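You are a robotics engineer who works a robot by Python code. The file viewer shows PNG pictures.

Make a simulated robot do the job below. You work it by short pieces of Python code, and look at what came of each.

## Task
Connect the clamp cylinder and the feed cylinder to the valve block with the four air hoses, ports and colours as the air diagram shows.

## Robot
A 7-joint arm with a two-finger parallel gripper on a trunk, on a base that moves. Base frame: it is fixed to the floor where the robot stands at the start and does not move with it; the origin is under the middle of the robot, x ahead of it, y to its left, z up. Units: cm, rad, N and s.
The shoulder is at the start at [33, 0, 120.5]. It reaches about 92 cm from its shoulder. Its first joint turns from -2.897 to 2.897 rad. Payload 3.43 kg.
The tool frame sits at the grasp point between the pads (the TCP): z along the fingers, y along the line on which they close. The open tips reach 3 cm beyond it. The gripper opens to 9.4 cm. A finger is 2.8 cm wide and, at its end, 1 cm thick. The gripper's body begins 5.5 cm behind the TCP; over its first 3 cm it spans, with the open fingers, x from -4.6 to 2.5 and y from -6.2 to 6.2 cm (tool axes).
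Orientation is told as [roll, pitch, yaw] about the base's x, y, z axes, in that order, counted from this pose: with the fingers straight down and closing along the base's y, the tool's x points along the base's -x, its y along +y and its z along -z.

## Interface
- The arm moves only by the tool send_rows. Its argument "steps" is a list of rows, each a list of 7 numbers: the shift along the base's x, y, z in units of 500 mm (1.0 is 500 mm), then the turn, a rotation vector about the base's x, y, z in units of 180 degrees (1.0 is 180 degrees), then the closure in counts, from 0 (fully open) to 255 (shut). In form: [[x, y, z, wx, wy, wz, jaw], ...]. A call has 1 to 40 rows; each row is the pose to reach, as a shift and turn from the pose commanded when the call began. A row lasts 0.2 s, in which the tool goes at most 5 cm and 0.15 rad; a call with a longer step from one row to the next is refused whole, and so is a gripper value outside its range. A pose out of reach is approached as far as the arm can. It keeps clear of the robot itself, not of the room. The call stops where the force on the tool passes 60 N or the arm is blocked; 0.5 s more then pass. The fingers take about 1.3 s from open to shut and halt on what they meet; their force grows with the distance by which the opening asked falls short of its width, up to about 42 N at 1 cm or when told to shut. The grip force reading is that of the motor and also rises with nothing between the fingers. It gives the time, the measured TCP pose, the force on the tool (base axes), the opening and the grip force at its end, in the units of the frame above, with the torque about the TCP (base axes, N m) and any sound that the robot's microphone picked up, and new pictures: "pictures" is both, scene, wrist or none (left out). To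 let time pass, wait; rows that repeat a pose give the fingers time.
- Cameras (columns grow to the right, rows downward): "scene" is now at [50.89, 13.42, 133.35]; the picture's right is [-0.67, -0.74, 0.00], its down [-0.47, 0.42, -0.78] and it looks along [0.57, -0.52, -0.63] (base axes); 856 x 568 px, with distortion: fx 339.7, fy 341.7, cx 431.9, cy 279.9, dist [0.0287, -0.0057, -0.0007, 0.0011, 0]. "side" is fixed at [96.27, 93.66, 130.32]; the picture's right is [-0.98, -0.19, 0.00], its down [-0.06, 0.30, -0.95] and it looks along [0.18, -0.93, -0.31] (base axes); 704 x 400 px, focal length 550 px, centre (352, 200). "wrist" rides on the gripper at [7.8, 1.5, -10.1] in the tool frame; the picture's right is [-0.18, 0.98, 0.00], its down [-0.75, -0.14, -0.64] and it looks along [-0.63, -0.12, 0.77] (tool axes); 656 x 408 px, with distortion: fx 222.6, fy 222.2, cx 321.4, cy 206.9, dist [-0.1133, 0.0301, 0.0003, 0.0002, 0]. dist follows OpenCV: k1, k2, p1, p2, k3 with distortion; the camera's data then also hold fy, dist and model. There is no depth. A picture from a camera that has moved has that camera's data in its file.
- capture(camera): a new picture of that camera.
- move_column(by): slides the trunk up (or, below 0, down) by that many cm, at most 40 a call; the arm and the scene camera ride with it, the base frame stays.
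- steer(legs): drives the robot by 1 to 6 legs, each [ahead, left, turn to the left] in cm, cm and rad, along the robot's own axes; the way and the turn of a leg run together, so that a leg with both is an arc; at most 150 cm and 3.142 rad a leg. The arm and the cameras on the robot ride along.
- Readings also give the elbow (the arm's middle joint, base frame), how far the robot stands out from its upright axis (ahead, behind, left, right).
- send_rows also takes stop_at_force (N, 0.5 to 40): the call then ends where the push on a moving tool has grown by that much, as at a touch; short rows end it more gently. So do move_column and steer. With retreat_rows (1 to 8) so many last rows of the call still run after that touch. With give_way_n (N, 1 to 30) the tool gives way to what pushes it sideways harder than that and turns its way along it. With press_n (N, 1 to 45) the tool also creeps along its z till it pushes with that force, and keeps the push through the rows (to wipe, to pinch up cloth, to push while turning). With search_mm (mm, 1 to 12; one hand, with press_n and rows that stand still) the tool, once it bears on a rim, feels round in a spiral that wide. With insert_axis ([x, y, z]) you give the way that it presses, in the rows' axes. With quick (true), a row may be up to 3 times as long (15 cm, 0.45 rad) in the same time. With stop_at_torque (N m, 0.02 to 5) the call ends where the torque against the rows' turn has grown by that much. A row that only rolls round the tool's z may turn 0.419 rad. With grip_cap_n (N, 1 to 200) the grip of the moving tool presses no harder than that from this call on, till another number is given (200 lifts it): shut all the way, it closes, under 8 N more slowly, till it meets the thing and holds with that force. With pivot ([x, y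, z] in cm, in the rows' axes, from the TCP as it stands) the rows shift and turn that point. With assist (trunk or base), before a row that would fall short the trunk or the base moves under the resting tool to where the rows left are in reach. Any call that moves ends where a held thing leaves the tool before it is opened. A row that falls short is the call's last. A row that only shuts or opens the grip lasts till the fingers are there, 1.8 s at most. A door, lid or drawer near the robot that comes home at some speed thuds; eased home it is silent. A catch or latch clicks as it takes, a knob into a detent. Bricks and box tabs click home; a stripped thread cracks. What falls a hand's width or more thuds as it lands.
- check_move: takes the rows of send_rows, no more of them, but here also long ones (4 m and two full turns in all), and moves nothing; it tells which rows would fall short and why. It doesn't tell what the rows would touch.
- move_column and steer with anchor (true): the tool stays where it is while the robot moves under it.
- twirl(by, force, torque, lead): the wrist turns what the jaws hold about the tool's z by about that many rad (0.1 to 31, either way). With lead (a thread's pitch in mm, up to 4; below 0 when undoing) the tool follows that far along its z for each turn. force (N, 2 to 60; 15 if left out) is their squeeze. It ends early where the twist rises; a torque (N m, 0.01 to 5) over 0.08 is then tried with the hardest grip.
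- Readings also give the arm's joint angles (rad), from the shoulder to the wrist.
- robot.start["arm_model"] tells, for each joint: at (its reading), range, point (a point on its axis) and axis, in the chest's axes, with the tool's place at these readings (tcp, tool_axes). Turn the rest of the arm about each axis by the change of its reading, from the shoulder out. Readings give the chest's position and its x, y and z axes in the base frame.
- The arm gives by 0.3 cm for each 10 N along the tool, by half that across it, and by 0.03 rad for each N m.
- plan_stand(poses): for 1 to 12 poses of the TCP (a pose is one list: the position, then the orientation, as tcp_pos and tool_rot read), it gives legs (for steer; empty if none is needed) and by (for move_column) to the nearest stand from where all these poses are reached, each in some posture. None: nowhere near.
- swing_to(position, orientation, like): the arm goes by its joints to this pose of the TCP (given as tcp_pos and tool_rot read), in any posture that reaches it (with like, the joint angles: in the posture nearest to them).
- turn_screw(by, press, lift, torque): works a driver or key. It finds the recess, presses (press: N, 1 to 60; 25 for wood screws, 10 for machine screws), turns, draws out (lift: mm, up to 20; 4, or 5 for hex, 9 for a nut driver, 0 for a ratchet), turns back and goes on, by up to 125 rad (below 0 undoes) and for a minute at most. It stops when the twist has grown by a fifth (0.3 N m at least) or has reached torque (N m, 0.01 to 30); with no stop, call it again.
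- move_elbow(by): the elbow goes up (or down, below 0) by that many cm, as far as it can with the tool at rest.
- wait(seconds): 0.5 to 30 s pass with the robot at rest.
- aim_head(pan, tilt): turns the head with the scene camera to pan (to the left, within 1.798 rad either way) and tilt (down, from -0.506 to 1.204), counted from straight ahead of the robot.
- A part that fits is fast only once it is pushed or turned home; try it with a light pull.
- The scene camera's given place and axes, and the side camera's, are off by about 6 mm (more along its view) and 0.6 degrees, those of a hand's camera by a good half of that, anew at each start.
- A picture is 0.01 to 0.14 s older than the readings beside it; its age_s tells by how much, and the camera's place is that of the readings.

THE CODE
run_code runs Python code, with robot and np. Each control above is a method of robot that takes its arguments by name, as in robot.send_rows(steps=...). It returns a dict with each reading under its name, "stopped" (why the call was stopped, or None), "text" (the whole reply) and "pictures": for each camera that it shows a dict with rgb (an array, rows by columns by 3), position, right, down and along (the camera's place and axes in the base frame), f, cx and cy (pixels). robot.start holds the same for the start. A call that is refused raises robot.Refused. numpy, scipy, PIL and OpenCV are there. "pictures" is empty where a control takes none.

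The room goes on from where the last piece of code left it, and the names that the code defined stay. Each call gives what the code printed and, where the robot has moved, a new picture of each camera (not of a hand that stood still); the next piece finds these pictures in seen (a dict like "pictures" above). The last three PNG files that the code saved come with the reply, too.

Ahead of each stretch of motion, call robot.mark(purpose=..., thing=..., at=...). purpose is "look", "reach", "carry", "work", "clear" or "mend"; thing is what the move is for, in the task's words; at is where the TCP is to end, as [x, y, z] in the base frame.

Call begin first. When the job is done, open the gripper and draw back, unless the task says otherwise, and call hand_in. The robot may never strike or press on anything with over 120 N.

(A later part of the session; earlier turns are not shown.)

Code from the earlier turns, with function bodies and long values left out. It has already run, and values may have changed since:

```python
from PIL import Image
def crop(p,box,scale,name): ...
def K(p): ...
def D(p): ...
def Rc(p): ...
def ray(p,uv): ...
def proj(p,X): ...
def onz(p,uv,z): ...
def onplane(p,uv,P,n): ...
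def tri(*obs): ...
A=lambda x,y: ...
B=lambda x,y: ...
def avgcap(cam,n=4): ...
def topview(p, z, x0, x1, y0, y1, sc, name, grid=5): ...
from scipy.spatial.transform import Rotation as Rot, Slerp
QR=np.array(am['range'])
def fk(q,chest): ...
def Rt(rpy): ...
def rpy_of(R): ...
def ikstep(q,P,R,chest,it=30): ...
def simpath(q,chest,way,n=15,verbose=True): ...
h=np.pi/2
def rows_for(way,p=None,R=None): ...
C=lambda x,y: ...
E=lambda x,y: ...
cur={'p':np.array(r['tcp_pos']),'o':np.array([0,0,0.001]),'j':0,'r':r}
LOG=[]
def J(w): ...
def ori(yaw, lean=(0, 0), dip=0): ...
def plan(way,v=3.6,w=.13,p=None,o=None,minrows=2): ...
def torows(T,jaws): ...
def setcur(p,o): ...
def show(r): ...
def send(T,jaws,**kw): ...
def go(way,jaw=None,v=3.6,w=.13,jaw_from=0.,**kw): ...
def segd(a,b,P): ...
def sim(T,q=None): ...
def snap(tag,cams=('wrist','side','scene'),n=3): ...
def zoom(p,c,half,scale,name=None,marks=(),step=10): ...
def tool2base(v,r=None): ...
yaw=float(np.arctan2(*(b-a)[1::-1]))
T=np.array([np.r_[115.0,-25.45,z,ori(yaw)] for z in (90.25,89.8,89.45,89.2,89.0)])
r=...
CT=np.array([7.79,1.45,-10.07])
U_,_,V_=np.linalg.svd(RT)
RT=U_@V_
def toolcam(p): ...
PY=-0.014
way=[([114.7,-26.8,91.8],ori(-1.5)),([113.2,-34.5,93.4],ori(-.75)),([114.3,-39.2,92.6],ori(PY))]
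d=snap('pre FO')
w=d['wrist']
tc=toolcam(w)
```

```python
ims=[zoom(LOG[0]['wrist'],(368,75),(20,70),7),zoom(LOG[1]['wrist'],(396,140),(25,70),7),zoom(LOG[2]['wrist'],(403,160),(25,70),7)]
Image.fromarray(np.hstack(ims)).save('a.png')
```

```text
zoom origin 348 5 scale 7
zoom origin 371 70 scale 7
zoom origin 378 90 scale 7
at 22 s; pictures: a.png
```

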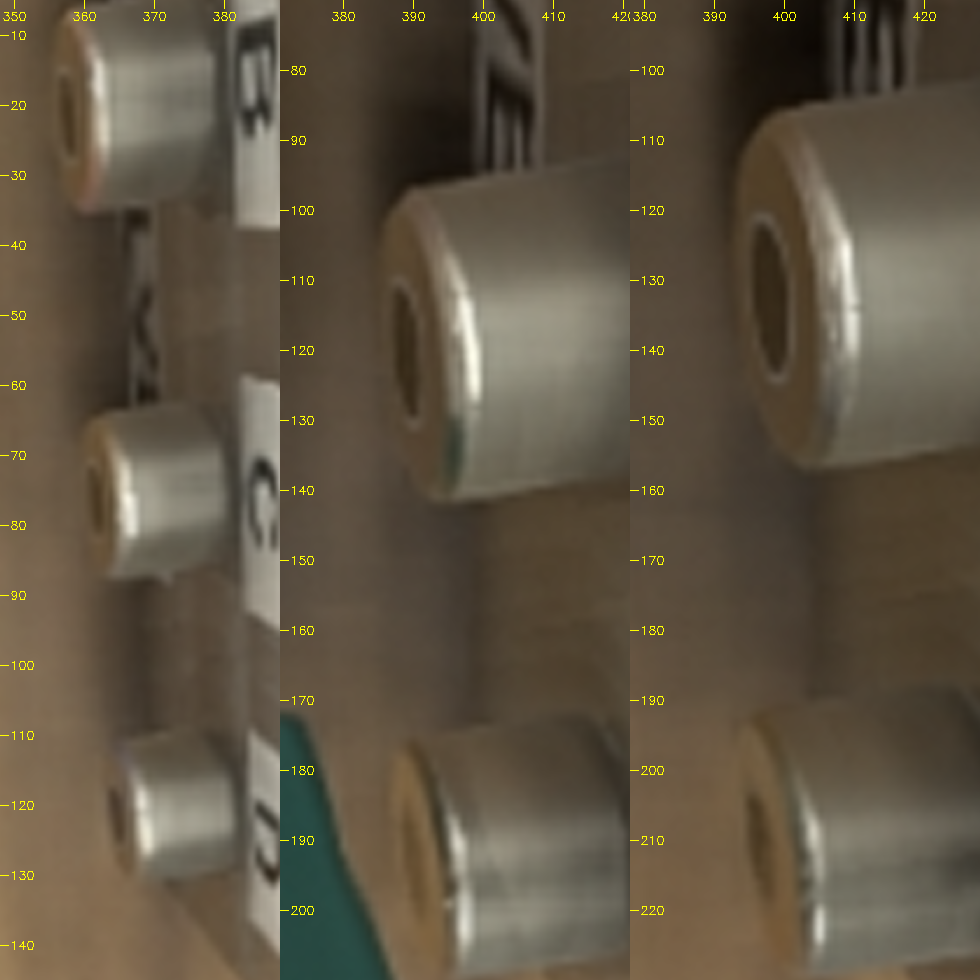

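```python
from scipy.optimize import least_squares
PN=['CI','CO','A','B','C','D','FO','FI']
PY0=dict(zip(PN,[14.12,1.08,-12.82,-17.2,-21.6,-26.04,-40.04,-53.12]))
OBS={0:{'B':(357.6,21.3),'C':(361.9,76.2),'D':(364.7,121.6)},
1:{'C':(389.0,120.7),'D':(390.3,192.8)},
2:{'C':(397.9,132.5),'D':(397.0,211.0)},
3:{'D':(501.8,204.7),'C':(558,196.9),'B':(623.8,188.5),'FI':(184.5,245.2),'FO':(325.5,228.3)}}
PLUGOBS={0:{'tf':(324.8,125),'tb':(321.9,106.3)},1:{'tf':(325,183.5),'tb':(319.5,157.2)},2:{'tf':(324,197.7),'tb':(317.5,169.8)}}
def toolpose(d):
    # mean of the TCP reading and of what the picture's pose implies
    p=d['wrist'];R1=Rc(p).T@RT;p1=p['position']-R1@CT
    R2=Rt(d['r']['tool_rot']);p2=np.array(d['r']['tcp_pos'])
    return (p1+p2)/2,Rot.from_matrix([R1,R2]).mean().as_matrix()
def camof(d,he,dp=np.zeros(6),pose=None):
    p,R=pose or toolpose(d);R=Rot.from_rotvec(dp[3:]).as_matrix()@R;p=p+dp[:3]
    RTc=RT@Rot.from_rotvec(he[3:]).as_matrix().T
    M=RTc@R.T;q=dict(d['wrist']);q.update(position=p+R@(CT+he[:3]),right=M[0],down=M[1],along=M[2]);return q
def portsof(g): return {k:np.array([g[0]-g[1]*(g[3+i]+20),g[3+i],g[2]]) for i,k in enumerate(PN)}
EXTRA=[]
def bundle():
    ids=sorted(OBS);poses={i:toolpose(LOG[i]) for i in ids}
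    def res(x):
        he=x[:6];g=x[6:17];pl=x[17:22];dps=x[22:].reshape(-1,6);P=portsof(g)
        o=[he[:3]/.25,he[3:]/.005,[(g[0]-119.4)/.5,(g[1]+.014)/.004,(g[2]-90.3)/.4],(g[3:]-np.array([PY0[k] for k in PN]))/.5]
        o.append([((g[5]-g[6])-(g[6]-g[7]))/.01,((g[6]-g[7])-(g[7]-g[8]))/.01,((g[3]-g[4])-(g[9]-g[10]))/.01])
        for i,dp in zip(ids,dps):
            c=camof(LOG[i],he,dp,poses[i]);o+=[dp[:3]/.07,dp[3:]/.002]
            for k,uv in OBS[i].items(): o.append((proj(c,P[k])-uv)/.5)
            for k,uv in PLUGOBS.get(i,{}).items(): o.append((proj(c,[pl[0],pl[1],pl[4]] if k=='tf' else [pl[2],pl[3],pl[4]])-uv)/(.6 if i<2 else 1.))
        c=camof(LOG[3],he,pose=(np.zeros(3),np.eye(3)))
        o.append([onz(c,(317.5,169.8),1.56)[1]/.03,onz(c,(324,197.7),1.56)[1]/.03])
        for f in EXTRA: o.append(f(he,P))
        return np.concatenate([np.ravel(a) for a in o])
    x0=np.r_[np.zeros(6),119.4,-.014,90.3,[PY0[k] for k in PN],115,-26.7,115,-24.5,87.4,np.zeros(6*len(ids))]
    so=least_squares(res,x0);x=so.x;sd=np.sqrt(np.diag(np.linalg.inv(so.jac.T@so.jac)))
    print('cost',round(so.cost,1),'he',np.round(x[:6],4).tolist(),'line',np.round(x[6:9],4).tolist(),'sd',sd[6:9],'plug',x[17:22])
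    return x[:6],portsof(x[6:17]),dict(zip(ids,x[22:].reshape(-1,6)))
HE,PORT,DP=bundle();print(PORT)
def tcam(d): return camof(d,HE,pose=(np.zeros(3),np.eye(3)))
def bcam(d): return camof(d,HE)
tc=tcam(LOG[3])
p,R=toolpose(LOG[3]);p=p+DP[3][:3];print('FO in tool',R.T@(PORT['FO']-p),p)
p,R=toolpose(LOG[2]);print('grasp pose',p+DP[2][:3])
for z in(1.4,1.56,1.7):print(z,'top back',onz(tc,(317.5,169.8),z),'top front',onz(tc,(324,197.7),z))
```

```text
cost 2.6 he [0.1628, 0.0592, -0.0277, 0.0044, -0.0015, -0.0004] line [119.0752, -0.0144, 90.2125] sd [0.05 0.   0.22] plug [114.92 -26.68 114.98 -24.5   87.2 ]
{'CI': array([119.57,  14.09,  90.21]), 'CO': array([119.38,   1.11,  90.21]), 'A': array([119.18, -12.93,  90.21]), 'B': array([119.11, -17.33,  90.21]), 'C': array([119.05, -21.74,  90.21]), 'D': array([118.99, -26.14,  90.21]), 'FO': array([118.79, -40.  ,  90.21]), 'FI': array([118.6 , -52.97,  90.21])}
FO in tool [-4.6  -0.52  2.37] [114.2  -39.41  92.59]
grasp pose [114.96 -25.65  88.96]
1.4 top back [1.33 0.01 1.4 ] top front [-0.8   0.03  1.4 ]
1.56 top back [ 1.24 -0.01  1.56] top front [-0.93  0.01  1.56]
1.7 top back [ 1.16 -0.02  1.7 ] top front [-1.03 -0.01  1.7 ]
at 22 s; pictures: none, as the robot has not moved
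```

```python
AXP=np.array([1,-0.0144,0]);AXP/=np.linalg.norm(AXP)
def line(p0,p1,o,step):
    n=max(1,int(np.ceil(np.linalg.norm(p1-p0)/step)));return [np.r_[p0+(p1-p0)*(i+1)/n,o] for i in range(n)]
robot.mark(purpose="work",thing="blue air hose, push plug into FEED OUT",at=[116.9,-40,92.65])
p0=cur['p'].copy();o=ori(-0.0144)
p1=p0+[0.6,-0.53,0.05]
T=[np.r_[p0+[.15,-.3,.03],o],np.r_[p0+[.4,-.5,.05],o],np.r_[p1,o]]+line(p1,p1+AXP*2.4,o,.2)
r=send(np.array(T),255,stop_at_force=10);print(r['text'])
d=snap('in FO');w=d['wrist']
zoom(w,(325,200),(60,60),8,'a.png');
zoom(d['side'],(368,186),(30,30),14,'b.png');
```

```text
stopped stopped in row 13: the force on the tool changed by as much as was asked; the commanded pose now lies on the row's line, as far along as the tool got | tcp [116.39, -39.76, 92.74] [0.0, 0.005, -0.016] F [0.0, 0.9, 1.3] T [-0.03, -0.01, -0.02] w 1.35 g 41.7 
  elbow [106.56, -8.18, 116.14] q [-0.408, 0.843, 1.573, 1.559, -0.848, -1.564, -1.134] chest [79.55, -15.97, 140.72]
   {"joints allow a turn about the tool's z of": [4.363, -2.269], 'stopped in row 13': "the force on the tool changed by as much as was asked; the commanded pose now lies on the row's line, as far along as the tool got"}
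time_s: 24.9
tcp_pos: [116.39, -39.76, 92.74]
tool_rot: [0.0, 0.005, -0.016]
ft_force: [0.0, 0.9, 1.3]
wrist_torque: [-0.03, -0.01, -0.02]
gripper_width: 1.35
grip_force: 41.7
joint angles: [-0.408, 0.843, 1.573, 1.559, -0.848, -1.564, -1.134]
elbow: [106.56, -8.18, 116.14]
joints allow a turn about the tool's z of: [4.363, -2.269]
trunk travel left (down, up): [-60.2, 0.8]
robot x, y, heading: [46.69, -16.08, 0.002]
stands out: [80.4, 45.0, 30.9, 31.1]
chest position: [79.55, -15.97, 140.72]
chest axes: [[1.0, 0.0008, -0.0002], [-0.0008, 1.0, 0.0], [0.0002, 0.0, 1.0]]
head pan, tilt: [-0.752, 1.199]
stopped in row 13: the force on the tool changed by as much as was asked; the commanded pose now lies on the row's line, as far along as the tool got
zoom origin 265 140 scale 8
zoom origin 338 156 scale 14
at 25 s; pictures: scene, wrist, side, a.png, b.png
```

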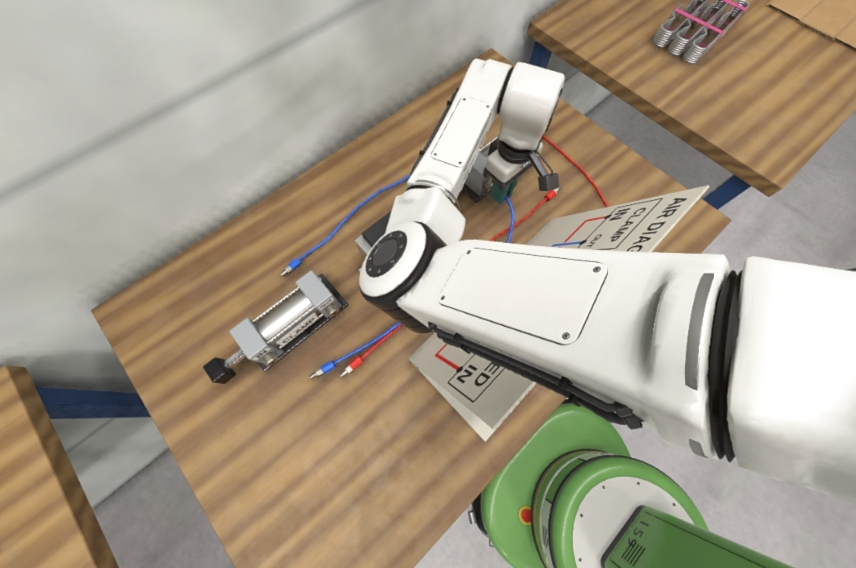

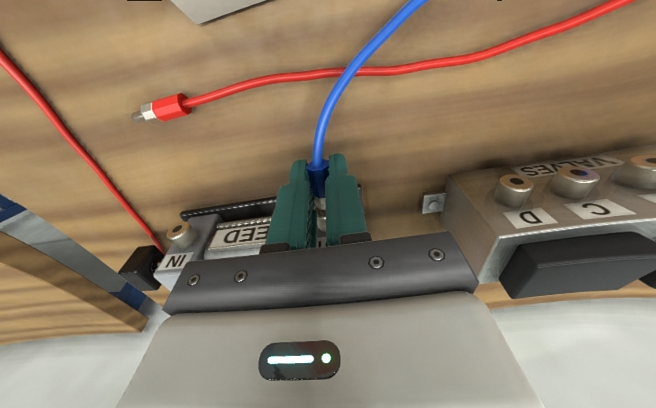

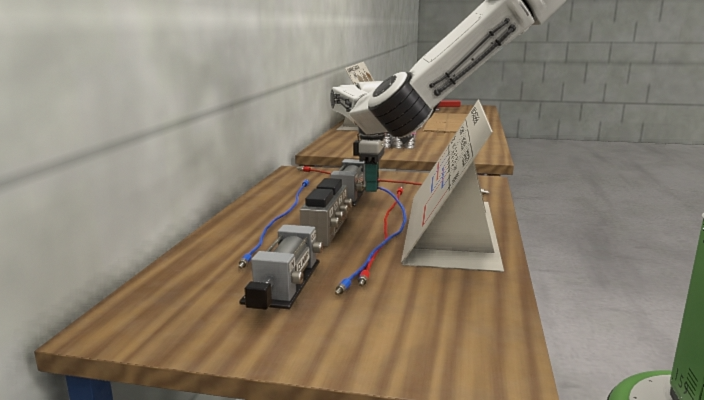

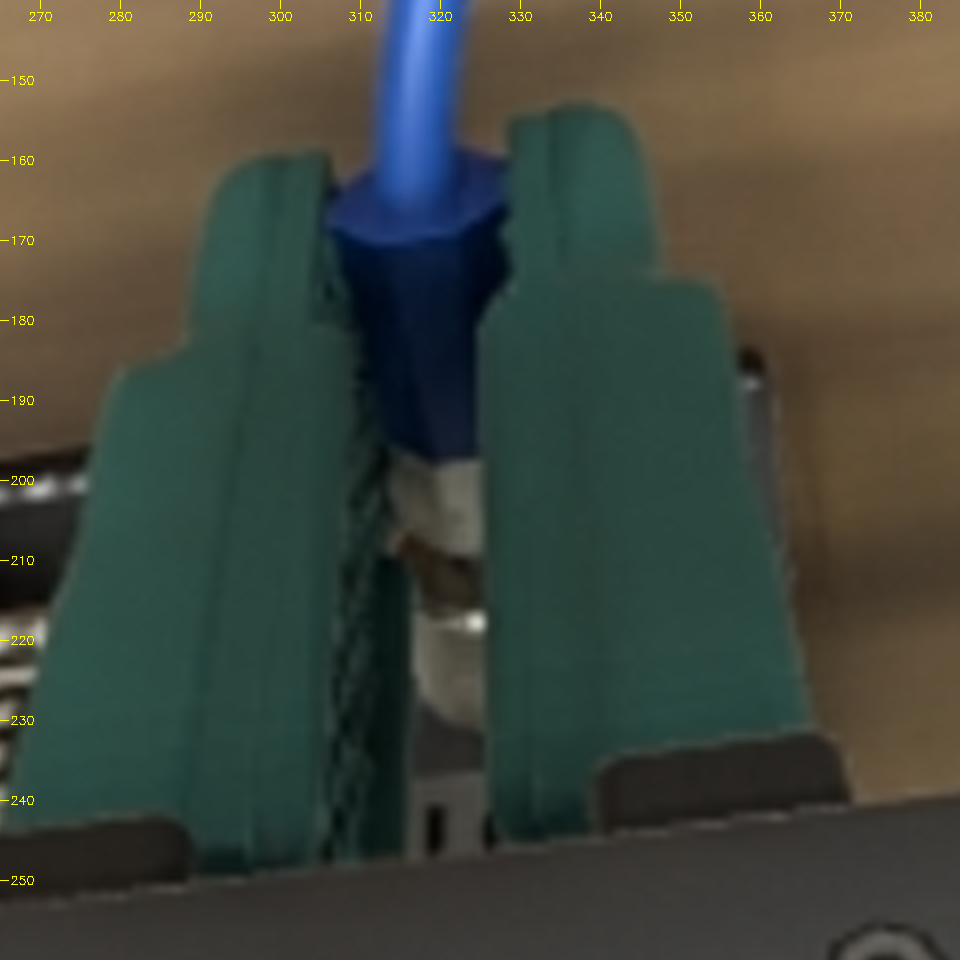

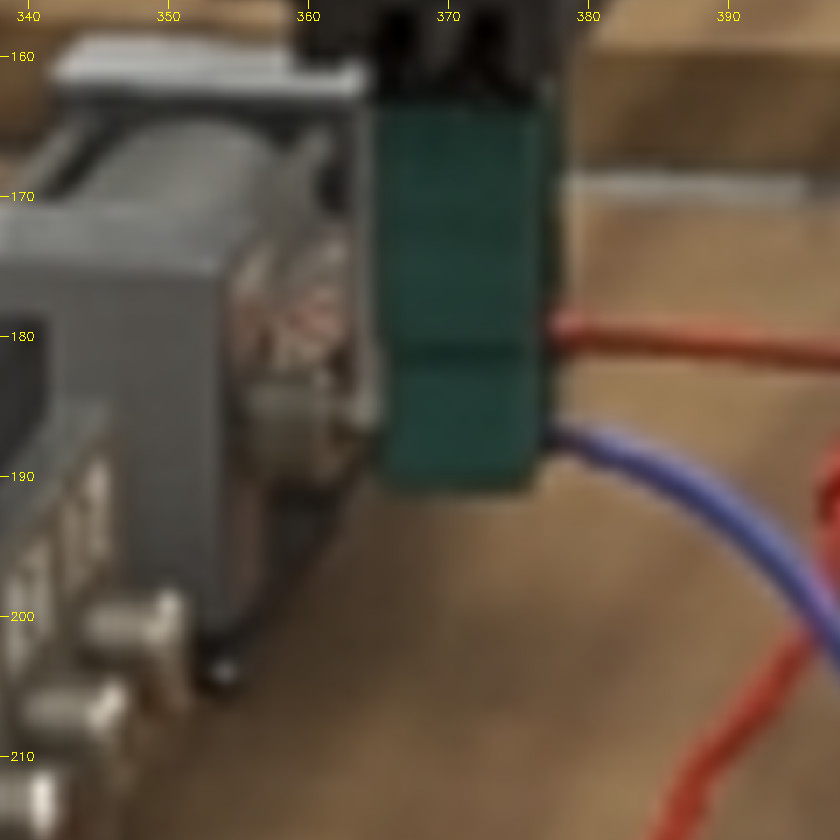

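```python
T=np.array([np.r_[cur['p'],cur['o']]]*6)
r=send(T,255,press_n=25,insert_axis=[float(x) for x in AXP]);print(r['text'])
d=snap('home FO');w=d['wrist']
zoom(w,(325,200),(60,60),8,'a.png');
```

```text
stopped None | tcp [116.83, -39.85, 92.66] [0.005, 0.014, -0.014] F [-25.0, 4.4, 6.4] T [0.11, 0.2, 0.03] w 1.35 g 41.6 
  elbow [106.62, -8.88, 116.2] q [-0.393, 0.846, 1.555, 1.527, -0.859, -1.566, -1.121] chest [79.46, -15.82, 140.69]
   {'mean force': [-14.83, 3.47, 5.71], "joints allow a turn about the tool's z of": [4.363, -2.443], 'heard': 'snap'}
time_s: 26.2
tcp_pos: [116.83, -39.85, 92.66]
tool_rot: [0.005, 0.014, -0.014]
ft_force: [-25.0, 4.4, 6.4]
mean force: [-14.83, 3.47, 5.71]
wrist_torque: [0.11, 0.2, 0.03]
gripper_width: 1.35
grip_force: 41.6
joint angles: [-0.393, 0.846, 1.555, 1.527, -0.859, -1.566, -1.121]
elbow: [106.62, -8.88, 116.2]
joints allow a turn about the tool's z of: [4.363, -2.443]
trunk travel left (down, up): [-60.2, 0.8]
robot x, y, heading: [46.66, -16.07, 0.002]
stands out: [81.1, 45.1, 30.9, 31.1]
chest position: [79.46, -15.82, 140.69]
chest axes: [[1.0, 0.0007, 0.0006], [-0.0007, 1.0, -0.0002], [-0.0006, 0.0002, 1.0]]
head pan, tilt: [-0.752, 1.199]
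heard: snap
zoom origin 265 140 scale 8
at 26 s; pictures: scene, wrist, side, a.png
```

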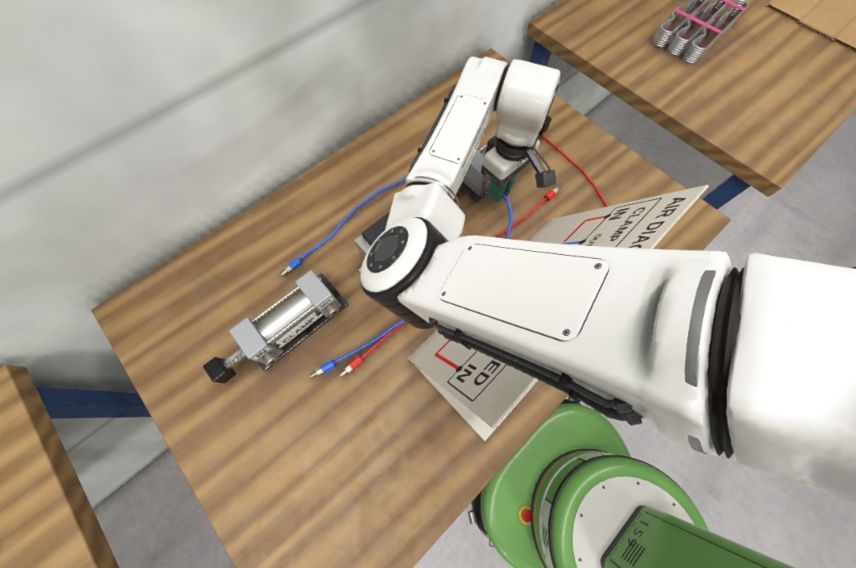

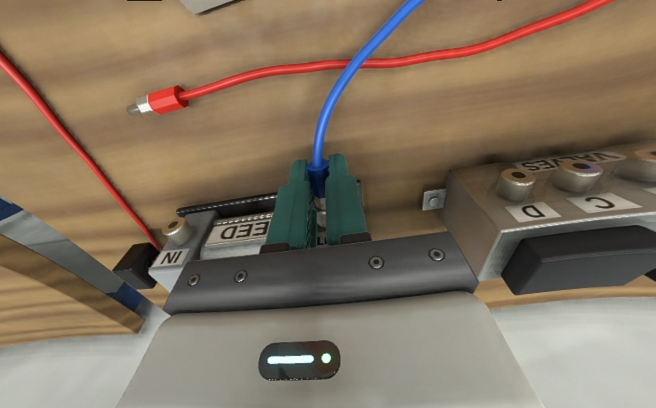

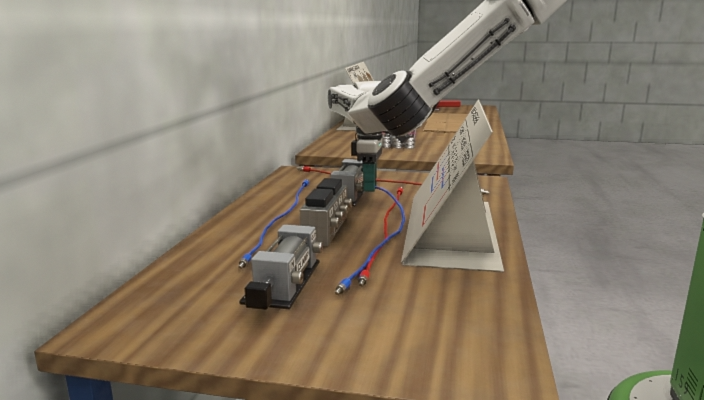

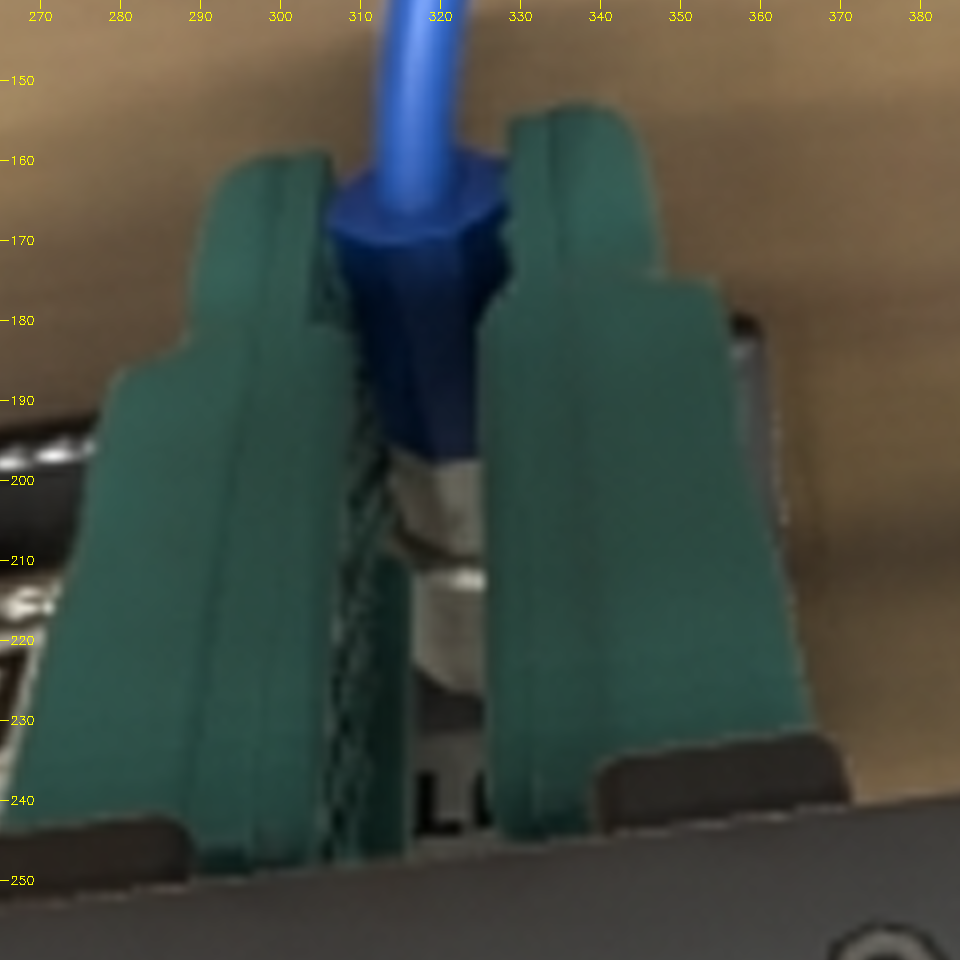

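```python
def rel(rows,jaw,**kw):
    r=robot.send_rows(steps=[[float(x)/50 for x in v]+[0,0,0,jaw] for v in rows],**kw);cur['r']=r;cur['j']=jaw
    setcur(r['tcp_pos'],r['tool_rot']);show(r);return r
robot.mark(purpose="work",thing="blue air hose, light pull at FEED OUT",at=[116.7,-39.85,92.7])
r=rel([-AXP*.3+[0,.02,.04],-AXP*.55+[0,.04,.08],-AXP*.7+[0,.05,.1]],255)
```

```text
stopped None | tcp [116.81, -39.84, 92.65] [0.003, 0.007, -0.017] F [-7.7, -0.2, 1.7] T [0.01, 0.15, -0.07] w 1.35 g 41.7 
  elbow [106.47, -8.35, 116.22] q [-0.4, 0.845, 1.559, 1.539, -0.85, -1.564, -1.122] chest [79.51, -15.96, 140.72]
   {"joints allow a turn about the tool's z of": [4.363, -2.269]}
at 27 s; pictures: scene, wrist, side
```

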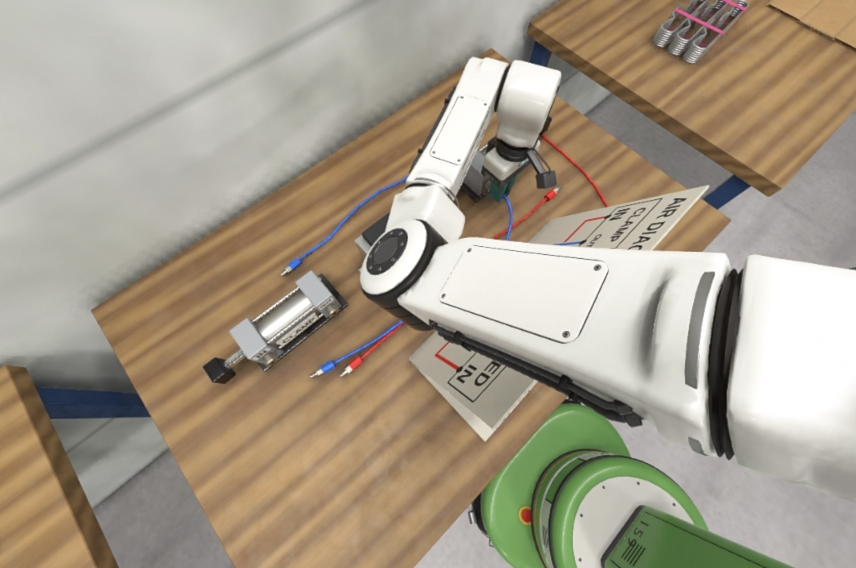

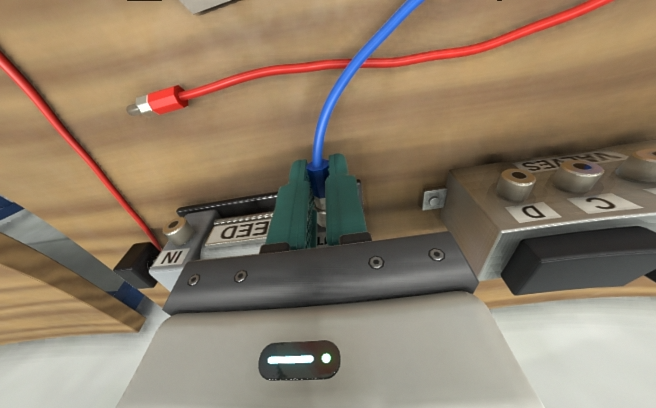

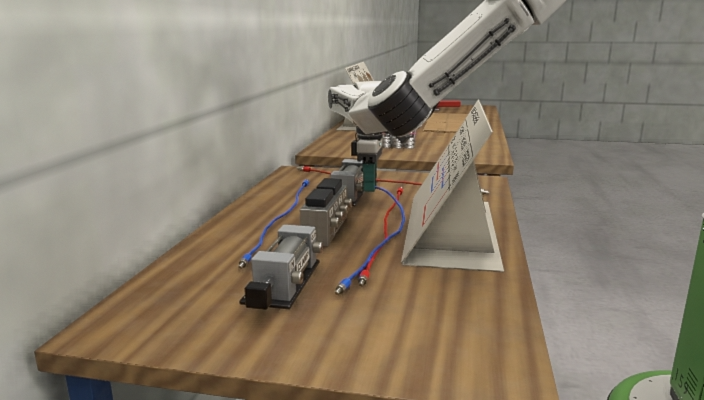

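```python
r=rel([-AXP*.3+[0,0,.02],-AXP*.6+[0,0,.04]],255)
d=snap('pull FO');w=d['wrist']
zoom(w,(325,200),(40,40),8,'a.png');
```

```text
stopped None | tcp [116.78, -39.83, 92.62] [-0.003, -0.006, -0.013] F [5.6, -3.3, -3.2] T [-0.07, 0.03, -0.12] w 1.35 g 42.3 
  elbow [106.67, -8.43, 115.96] q [-0.408, 0.841, 1.564, 1.553, -0.838, -1.56, -1.131] chest [79.56, -15.9, 140.6]
   {"joints allow a turn about the tool's z of": [4.363, -2.269]}
zoom origin 285 160 scale 8
at 28 s; pictures: scene, wrist, side, a.png
```

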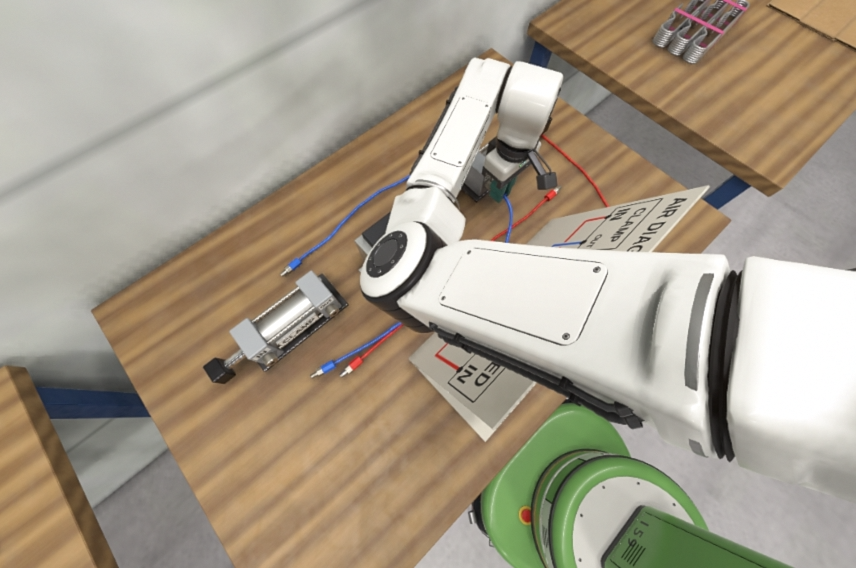

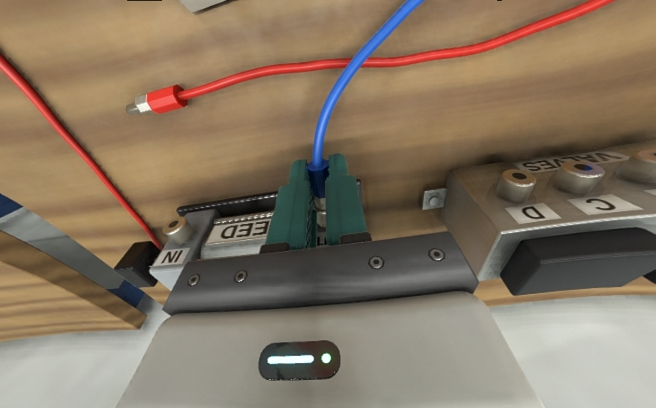

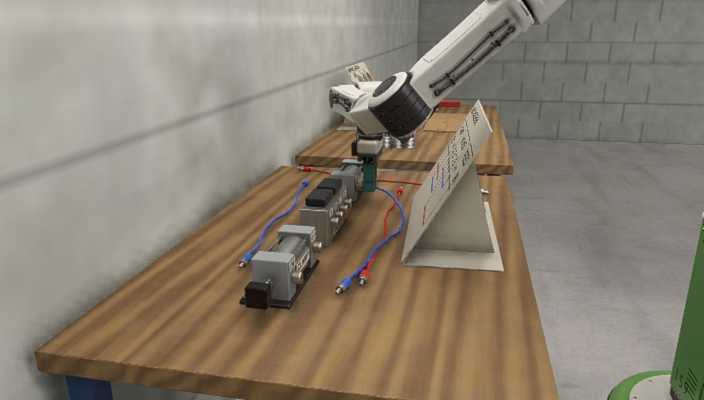

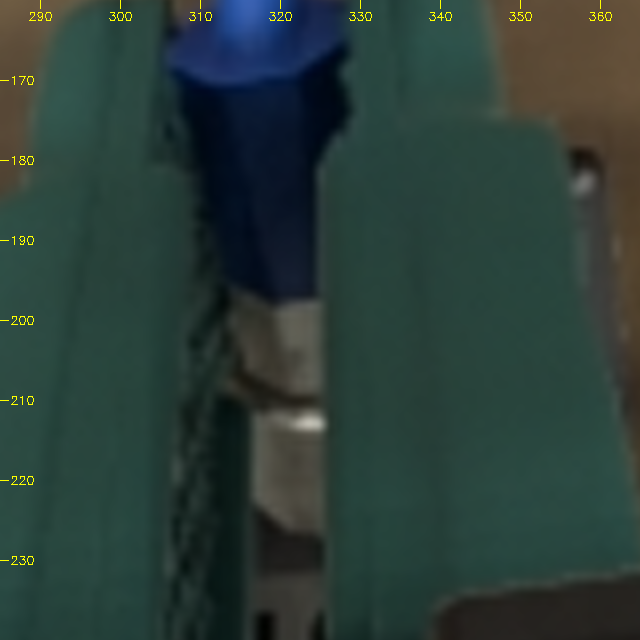

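```python
sc=d['scene'];sd=d['side']
zoom(sc,(345,360),(50,35),10,'a.png');zoom(sd,(360,275),(40,35),10,'b.png')
def elbow_q(q,dz):
    ch=np.array(cur['r']['chest position']);p,R,pts,_=fk(q,ch);z1=pts[3][2]+dz;q=np.array(q,float)
    for _ in range(400):
        p_,_,pts,axs=fk(q,ch);Jm=np.r_[np.cross(axs,p_-pts).T/30,axs.T];n=np.linalg.svd(Jm)[2][-1]
        gz=fk(q+n*1e-3,ch)[2][3][2]-pts[3][2]
        if abs(pts[3][2]-z1)<.2:break
        q,_=ikstep(np.clip(q+n*.02*np.sign(gz)*np.sign(z1-pts[3][2]),QR[:,0],QR[:,1]),p,R,ch)
    return q
T1=plan([([116.5,-39.8,99],ori(0))]);q1=sim(T1)
for dz in (0,8,14,20):
    print('dz',dz);q=elbow_q(q1,dz);print(fk(q,np.array(cur['r']['chest position']))[2][3])
    p,o=T1[-1][:3],T1[-1][3:]
    for way in ([([114,-15,102],ori(.7)),([113.3,7.5,97],ori(1.3)),([113.3,7.5,89],ori(1.3))],[([113,4,94],ori(1.)),([116.9,-12.9,92.6],ori(0))],[([113,-5,100],ori(.8)),([110.8,4,89],ori(h))],[([112,9,94],ori(.8)),([117.5,14,92.6],ori(0))],[([112,-10,102],ori(-.8)),([110,-32,89],ori(-h))]):
        T=plan(way,p=p,o=o);q=sim(T,q);p,o=T[-1][:3],T[-1][3:]
```

```text
zoom origin 295 325 scale 10
zoom origin 320 240 scale 10
rows 4 dist to card upper/fore/hand/finger/cam [14.01 16.36 16.29 11.91 12.25] elbow [107.99  -7.79 117.92] q [-0.4   0.9   1.5   1.67 -0.91 -1.69 -1.2 ] err 0.000
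dz 0
[107.99  -7.79 117.92]
rows 18 dist to card upper/fore/hand/finger/cam [11.68 12.63 16.41 13.55 12.18] elbow [ 80.74  11.14 114.96] q [-1.66  0.82  1.7   1.58 -0.82 -1.48 -1.3 ] err 0.000
rows 12 dist to card upper/fore/hand/finger/cam [13.68 13.06 14.6  10.24 10.79] elbow [ 93.59  10.19 117.98] q [-1.2   0.94  1.82  1.77 -0.9  -1.49 -0.67] err 0.000
rows 14 dist to card upper/fore/hand/finger/cam [13.98 10.75 12.48  9.38 10.96] elbow [ 78.02   8.69 112.63] q [-1.78  0.73  1.75  1.72 -0.72 -1.56 -1.59] err 0.000
rows 14 dist to card upper/fore/hand/finger/cam [15.61 11.23 12.87 10.14 10.86] elbow [ 85.98  16.26 122.87] q [-1.49  1.09  1.75  1.36 -1.12 -1.32  0.03] err 0.000
rows 17 dist to card upper/fore/hand/finger/cam [14.22 15.43  8.26  4.28 12.45] elbow [104.85  -0.37 118.06] q [-0.67  0.96  1.96  1.77 -0.88 -1.38  0.27] err 0.000
dz 8
[112.79  -7.57 125.93]
rows 18 dist to card upper/fore/hand/finger/cam [20.96 19.08 16.41 13.55 12.18] elbow [ 85.    16.94 123.8 ] q [-1.51  1.14  2.    1.54 -1.12 -1.17 -1.52] err 0.000
rows 12 dist to card upper/fore/hand/finger/cam [20.4  18.66 14.6  10.24 10.79] elbow [ 99.82  12.05 126.53] q [-1.04  1.23  2.04  1.74 -1.12 -1.2  -0.87] err 0.000
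rows 14 dist to card upper/fore/hand/finger/cam [20.5  15.99 12.48  9.38 10.96] elbow [ 82.75  16.31 122.1 ] q [-1.58  1.09  2.01  1.68 -1.01 -1.24 -1.88] err 0.000
rows 14 dist to card upper/fore/hand/finger/cam [20.89 16.42 12.87 10.14 10.86] elbow [ 89.04  18.34 129.28] q [-1.39  1.3   2.03  1.34 -1.39 -1.08 -0.05] err 0.000
rows 17 dist to card upper/fore/hand/finger/cam [20.09 15.43  8.26  4.28 12.45] elbow [110.19  -2.36 124.25] q [-0.51  1.17  2.11  1.75 -1.03 -1.17  0.1 ] err 0.000
dz 14
[115.13  -9.15 131.75]
rows 18 dist to card upper/fore/hand/finger/cam [23.98 21.53 16.41 13.55 12.18] elbow [ 89.57  18.34 129.77] q [-1.37  1.33  2.21  1.52 -1.31 -0.94 -1.62] err 0.000
rows 12 dist to card upper/fore/hand/finger/cam [24.1  21.13 14.6  10.24 10.79] elbow [104.12  10.85 132.19] q [-0.91  1.4   2.21  1.73 -1.26 -0.99 -0.97] err 0.000
rows 14 dist to card upper/fore/hand/finger/cam [23.63 18.25 12.48  9.38 10.96] elbow [ 88.11  18.41 128.76] q [-1.41  1.31  2.21  1.66 -1.19 -0.99 -2.02] err 0.000
rows 14 dist to card upper/fore/hand/finger/cam [23.99 18.65 12.87 10.14 10.86] elbow [ 91.53  18.58 132.95] q [-1.32  1.42  2.2   1.34 -1.56 -0.92 -0.07] err 0.000
rows 17 dist to card upper/fore/hand/finger/cam [22.87 15.43  8.26  4.28 12.45] elbow [112.87  -4.8  128.11] q [-0.41  1.29  2.22  1.74 -1.12 -1.02  0.01] err 0.000
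dz 20
[116.56 -12.34 137.83]
rows 18 dist to card upper/fore/hand/finger/cam [26.36 22.1  16.41 13.55 12.18] elbow [ 95.35  17.47 135.35] q [-1.19  1.51  2.47  1.52 -1.54 -0.67 -1.67] err 0.000
rows 12 dist to card upper/fore/hand/finger/cam [26.85 21.68 14.6  10.24 10.79] elbow [108.45   7.48 137.67] q [-0.75  1.57  2.41  1.72 -1.4  -0.75 -1.05] err 0.000
rows 14 dist to card upper/fore/hand/finger/cam [26.32 18.52 12.48  9.38 10.96] elbow [ 95.16  17.54 135.24] q [-1.2   1.5   2.46  1.65 -1.37 -0.7  -2.15] err 0.000
rows 14 dist to card upper/fore/hand/finger/cam [26.61 18.9  12.87 10.14 10.86] elbow [ 94.    18.16 135.91] q [-1.24  1.52  2.37  1.34 -1.73 -0.79 -0.06] err 0.000
rows 17 dist to card upper/fore/hand/finger/cam [24.9  15.43  8.26  4.28 12.45] elbow [114.84  -7.92 131.63] q [-0.3   1.4   2.33  1.74 -1.19 -0.88 -0.08] err 0.000
at 28 s; pictures: a.png, b.png
```

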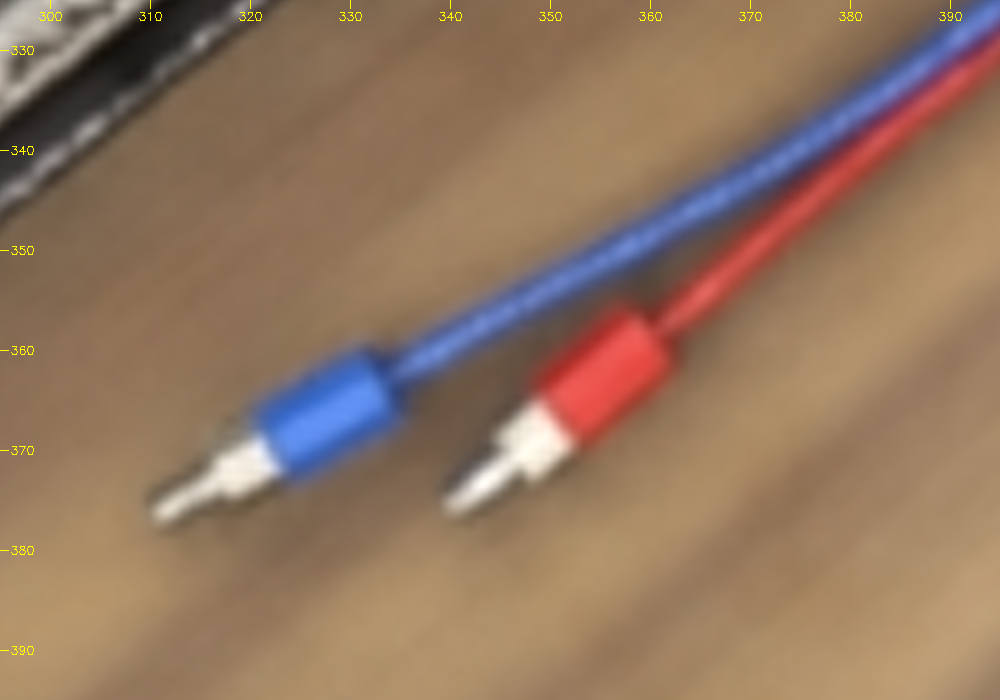

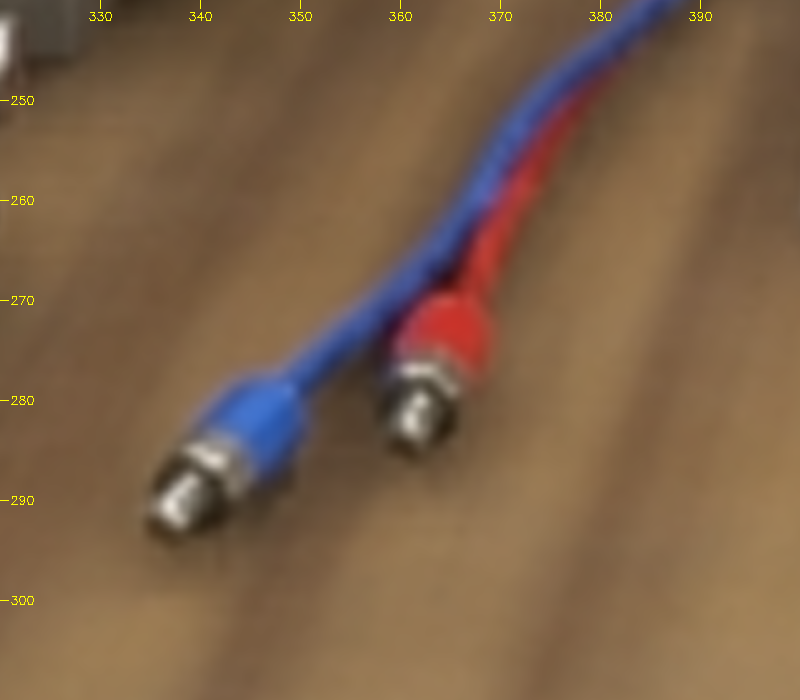

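```python
ZP=86.6
def plugpose(cam,back,tip,z=ZP):
    a=onz(cam,back,z);b=onz(cam,tip,z);u=(b-a)/np.linalg.norm(b-a);yaw=float(np.arctan2(u[1],u[0]))
    c=(a+b)/2-u*1.15;print('centre',c,'yaw %.3f len %.2f'%(yaw,np.linalg.norm(b-a)));return c,yaw
c,yaw=plugpose(sc,(333.3,363.2),(310.3,376.5));cr,yr=plugpose(sc,(360.2,358.8),(339.7,376))
def release(up=6.5,wd=2.8,back=.3):
    p=cur['p'].copy();o=ori(-0.0144)
    send(np.array([np.r_[p,cur['o']]]),J(wd))
robot.mark(purpose="clear",thing="blue air hose at FEED OUT",at=[116.3,-39.5,99])
cur['p']=cur['p']+[-.22,.1,.1]
send(np.array([np.r_[cur['p'],cur['o']]]),J(2.8))
go([([116.3,-39.5,99.5],ori(0))],v=3)
robot.mark(purpose="reach",thing="blue air hose, second plug",at=[float(c[0]),float(c[1]),89])
r=robot.move_elbow(by=12);cur['r']=r;show(r)
way=[([114.5,-16,101],ori(.65)),([c[0],c[1]-1,98.5],ori(yaw)),([c[0],c[1],93.5],ori(yaw))]
sim(plan(way))
go(way)
d=snap('above blue1L');w=d['wrist']
zoom(w,(325,140),(70,70),7,'a.png');
```

```text
centre [113.62   8.02  86.6 ] yaw 1.358 len 4.48
centre [110.71   4.04  86.6 ] yaw 1.539 len 4.55
stopped None | tcp [116.79, -39.84, 92.75] [-0.003, -0.006, -0.015] F [-0.1, -0.4, -0.2] T [-0.01, 0.02, 0.02] w 2.84 g 0.0 
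  elbow [106.67, -8.43, 115.96] q [-0.41, 0.841, 1.564, 1.555, -0.838, -1.56, -1.127] chest [79.51, -15.88, 140.62]
   {'mean force': [0.22, -0.58, -0.72], "joints allow a turn about the tool's z of": [4.363, -2.269]}
stopped None | tcp [116.46, -39.49, 99.48] [0.004, 0.001, 0.001] F [-0.2, 0.4, 0.2] T [0.0, 0.04, -0.03] w 2.84 g 0.0 
  elbow [108.15, -7.47, 118.13] q [-0.41, 0.908, 1.499, 1.688, -0.915, -1.703, -1.21] chest [79.51, -15.89, 140.65]
   {"joints allow a turn about the tool's z of": [4.363, -2.094]}
stopped None | tcp [116.5, -39.48, 99.48] [0.003, -0.001, 0.0] F [-0.3, 0.4, 1.0] T [0.02, 0.01, -0.02] w 2.84 g 0.0 
  elbow [114.4, -8.25, 130.01] q [-0.319, 1.307, 1.874, 1.656, -1.269, -1.306, -1.421] chest [79.45, -15.93, 140.58]
rows 17 dist to card upper/fore/hand/finger/cam [23.9  22.47 18.01 13.63 14.56] elbow [ 87.02  19.07 130.2 ] q [-1.45  1.34  2.08  1.61 -1.28 -1.09 -1.65] err 0.000
stopped None | tcp [113.57, 8.14, 93.58] [0.004, 0.01, 1.355] F [0.2, 0.1, -0.7] T [0.0, -0.01, 0.02] w 2.84 g 0.1 
  elbow [87.1, 19.35, 130.52] q [-1.447, 1.335, 2.084, 1.604, -1.293, -1.086, -1.641] chest [79.58, -15.79, 140.96]
   {"joints allow a turn about the tool's z of": [2.094, -2.269]}
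zoom origin 255 70 scale 7
at 35 s; pictures: scene, wrist, side, a.png
```

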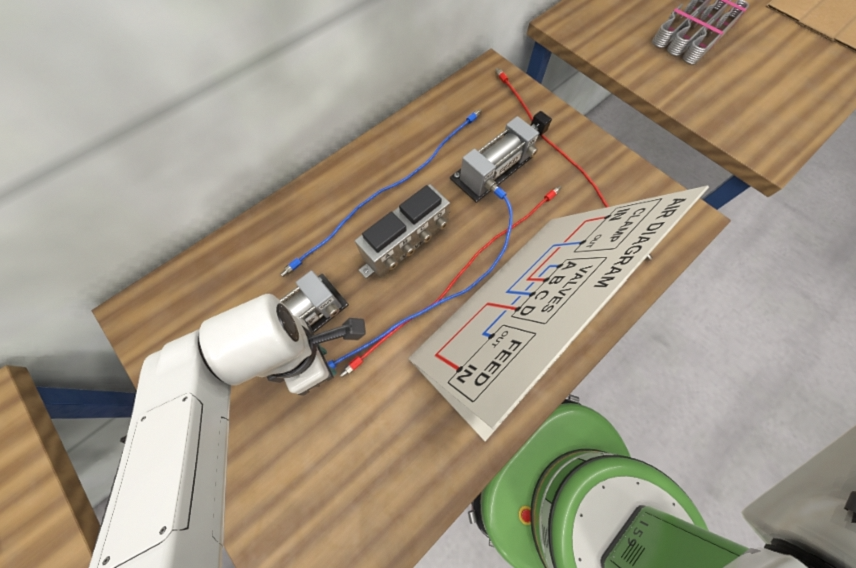

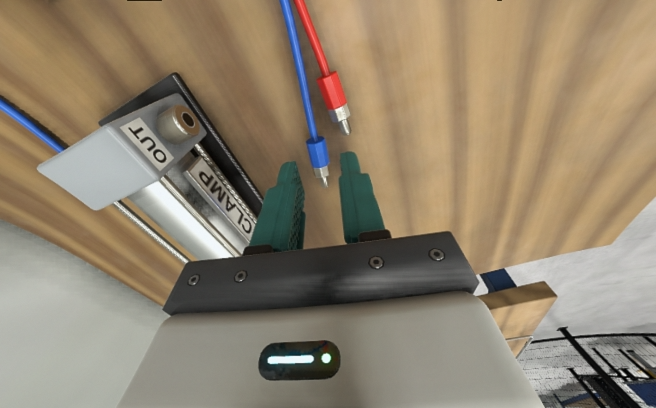

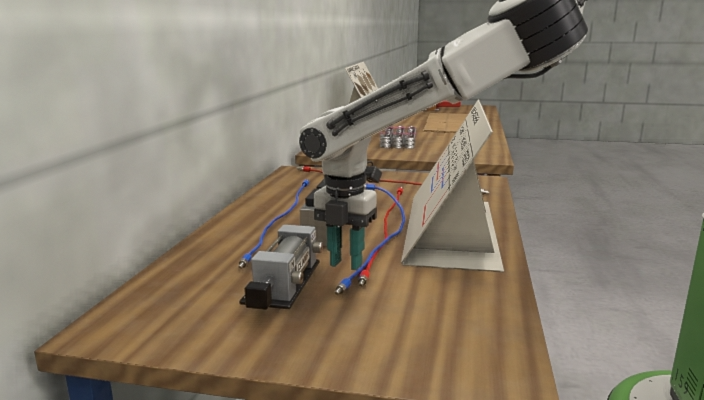

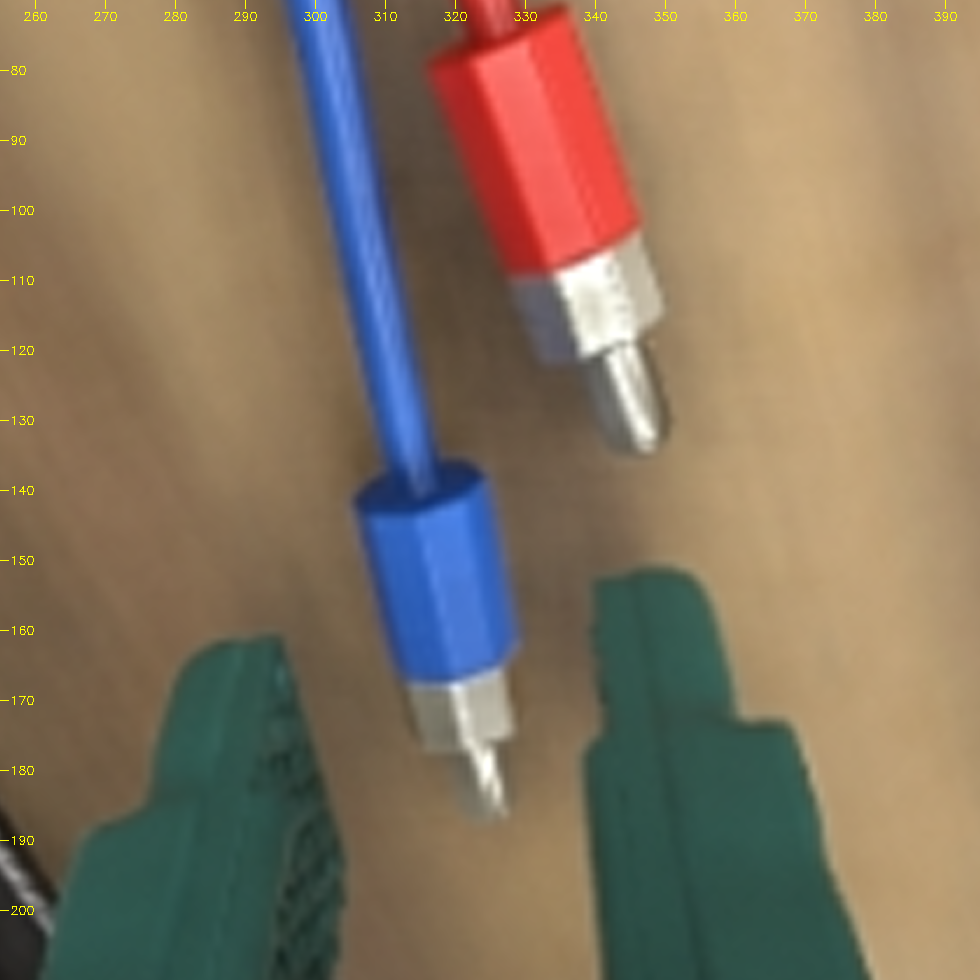

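```python
ZP=86.55
bc=bcam(d)
c,yaw=plugpose(bc,(315,139.7),(325.3,186.3));cr,yr=plugpose(bc,(326.3,75.5),(346.8,134.3))
u=np.array([np.cos(yaw),np.sin(yaw),0]);n=np.array([-u[1],u[0],0])
for uv in[(346.8,134.3),(340,130),(332.5,121.5)]:
    X=onz(bc,uv,ZP)-c;print('red pt along/left',X@u,X@n)
print(toolpose(d)[0],cur['p'])
zoom(w,(187,118),(22,22),14,'a.png');
```

```text
centre [113.96   8.18  86.6 ] yaw 1.362 len 4.62
centre [111.14   4.17  86.6 ] yaw 1.547 len 4.57
red pt along/left -1.1125657737472783 2.5693377243461777
red pt along/left -1.5605736764286064 2.0878654756114043
red pt along/left -2.3361991668319475 1.6183551998099408
[113.6    8.1   93.51] [113.62   8.02  93.5 ]
zoom origin 165 96 scale 14
at 35 s; pictures: a.png
```

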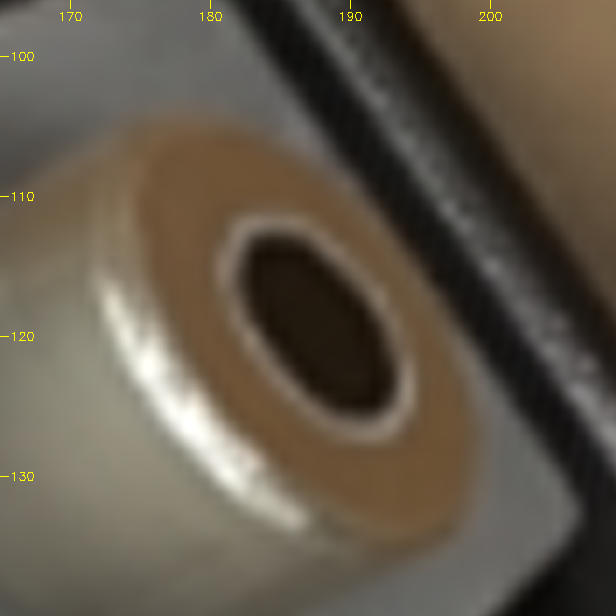

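```python
OBS[len(LOG)-1]={'CO':(187.7,119.3)}
def descend_grip(c,yaw,wd,zt=89.03,lean=(0,0),zf=90.3):
    o=ori(yaw,lean);ax=Rt(o)[:,2]
    P=np.array([c[0],c[1],zt-2.4])-ax*2.4
    T=plan([(P-ax*(zf-zt),o)],v=2.)
    send(T,J(wd))
    T=np.array([np.r_[P-ax*k,o] for k in (.8,.45,.2,0)])
    r=send(T,cur['j'],stop_at_force=3)
    if r['stopped']: return r
    return send(np.array([np.r_[cur['p'],cur['o']]]),255)
descend_grip(c-.1*u-.1*n,yaw,2.4)
d=snap('grasp blue1L');w=d['wrist']
zoom(w,(325,180),(50,50),9,'a.png');
```

```text
stopped None | tcp [114.08, 7.94, 90.31] [0.003, 0.005, 1.363] F [-0.5, 0.6, -0.4] T [0.02, -0.03, -0.03] w 2.46 g 0.0 
  elbow [87.86, 18.25, 128.14] q [-1.424, 1.272, 2.098, 1.522, -1.262, -1.058, -1.623] chest [79.58, -15.79, 140.96]
   {"joints allow a turn about the tool's z of": [4.538, -2.094]}
stopped None | tcp [114.0, 7.94, 89.1] [0.003, 0.005, 1.363] F [-0.6, -0.5, 0.3] T [-0.03, -0.03, 0.03] w 2.46 g 0.0 
  elbow [88.16, 17.93, 127.53] q [-1.41, 1.264, 2.115, 1.496, -1.264, -1.033, -1.618] chest [79.53, -15.86, 140.64]
   {"joints allow a turn about the tool's z of": [4.538, -2.094]}
stopped None | tcp [113.96, 7.95, 89.06] [0.003, 0.005, 1.363] F [0.4, -0.4, 0.3] T [-0.02, -0.03, -0.02] w 1.41 g 42.0 
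  elbow [88.16, 17.93, 127.53] q [-1.412, 1.262, 2.115, 1.494, -1.264, -1.033, -1.616] chest [79.52, -15.86, 140.64]
   {'mean force': [0.14, -0.22, 0.22], "joints allow a turn about the tool's z of": [4.538, -2.094]}
zoom origin 275 130 scale 9
at 39 s; pictures: scene, wrist, side, a.png
```

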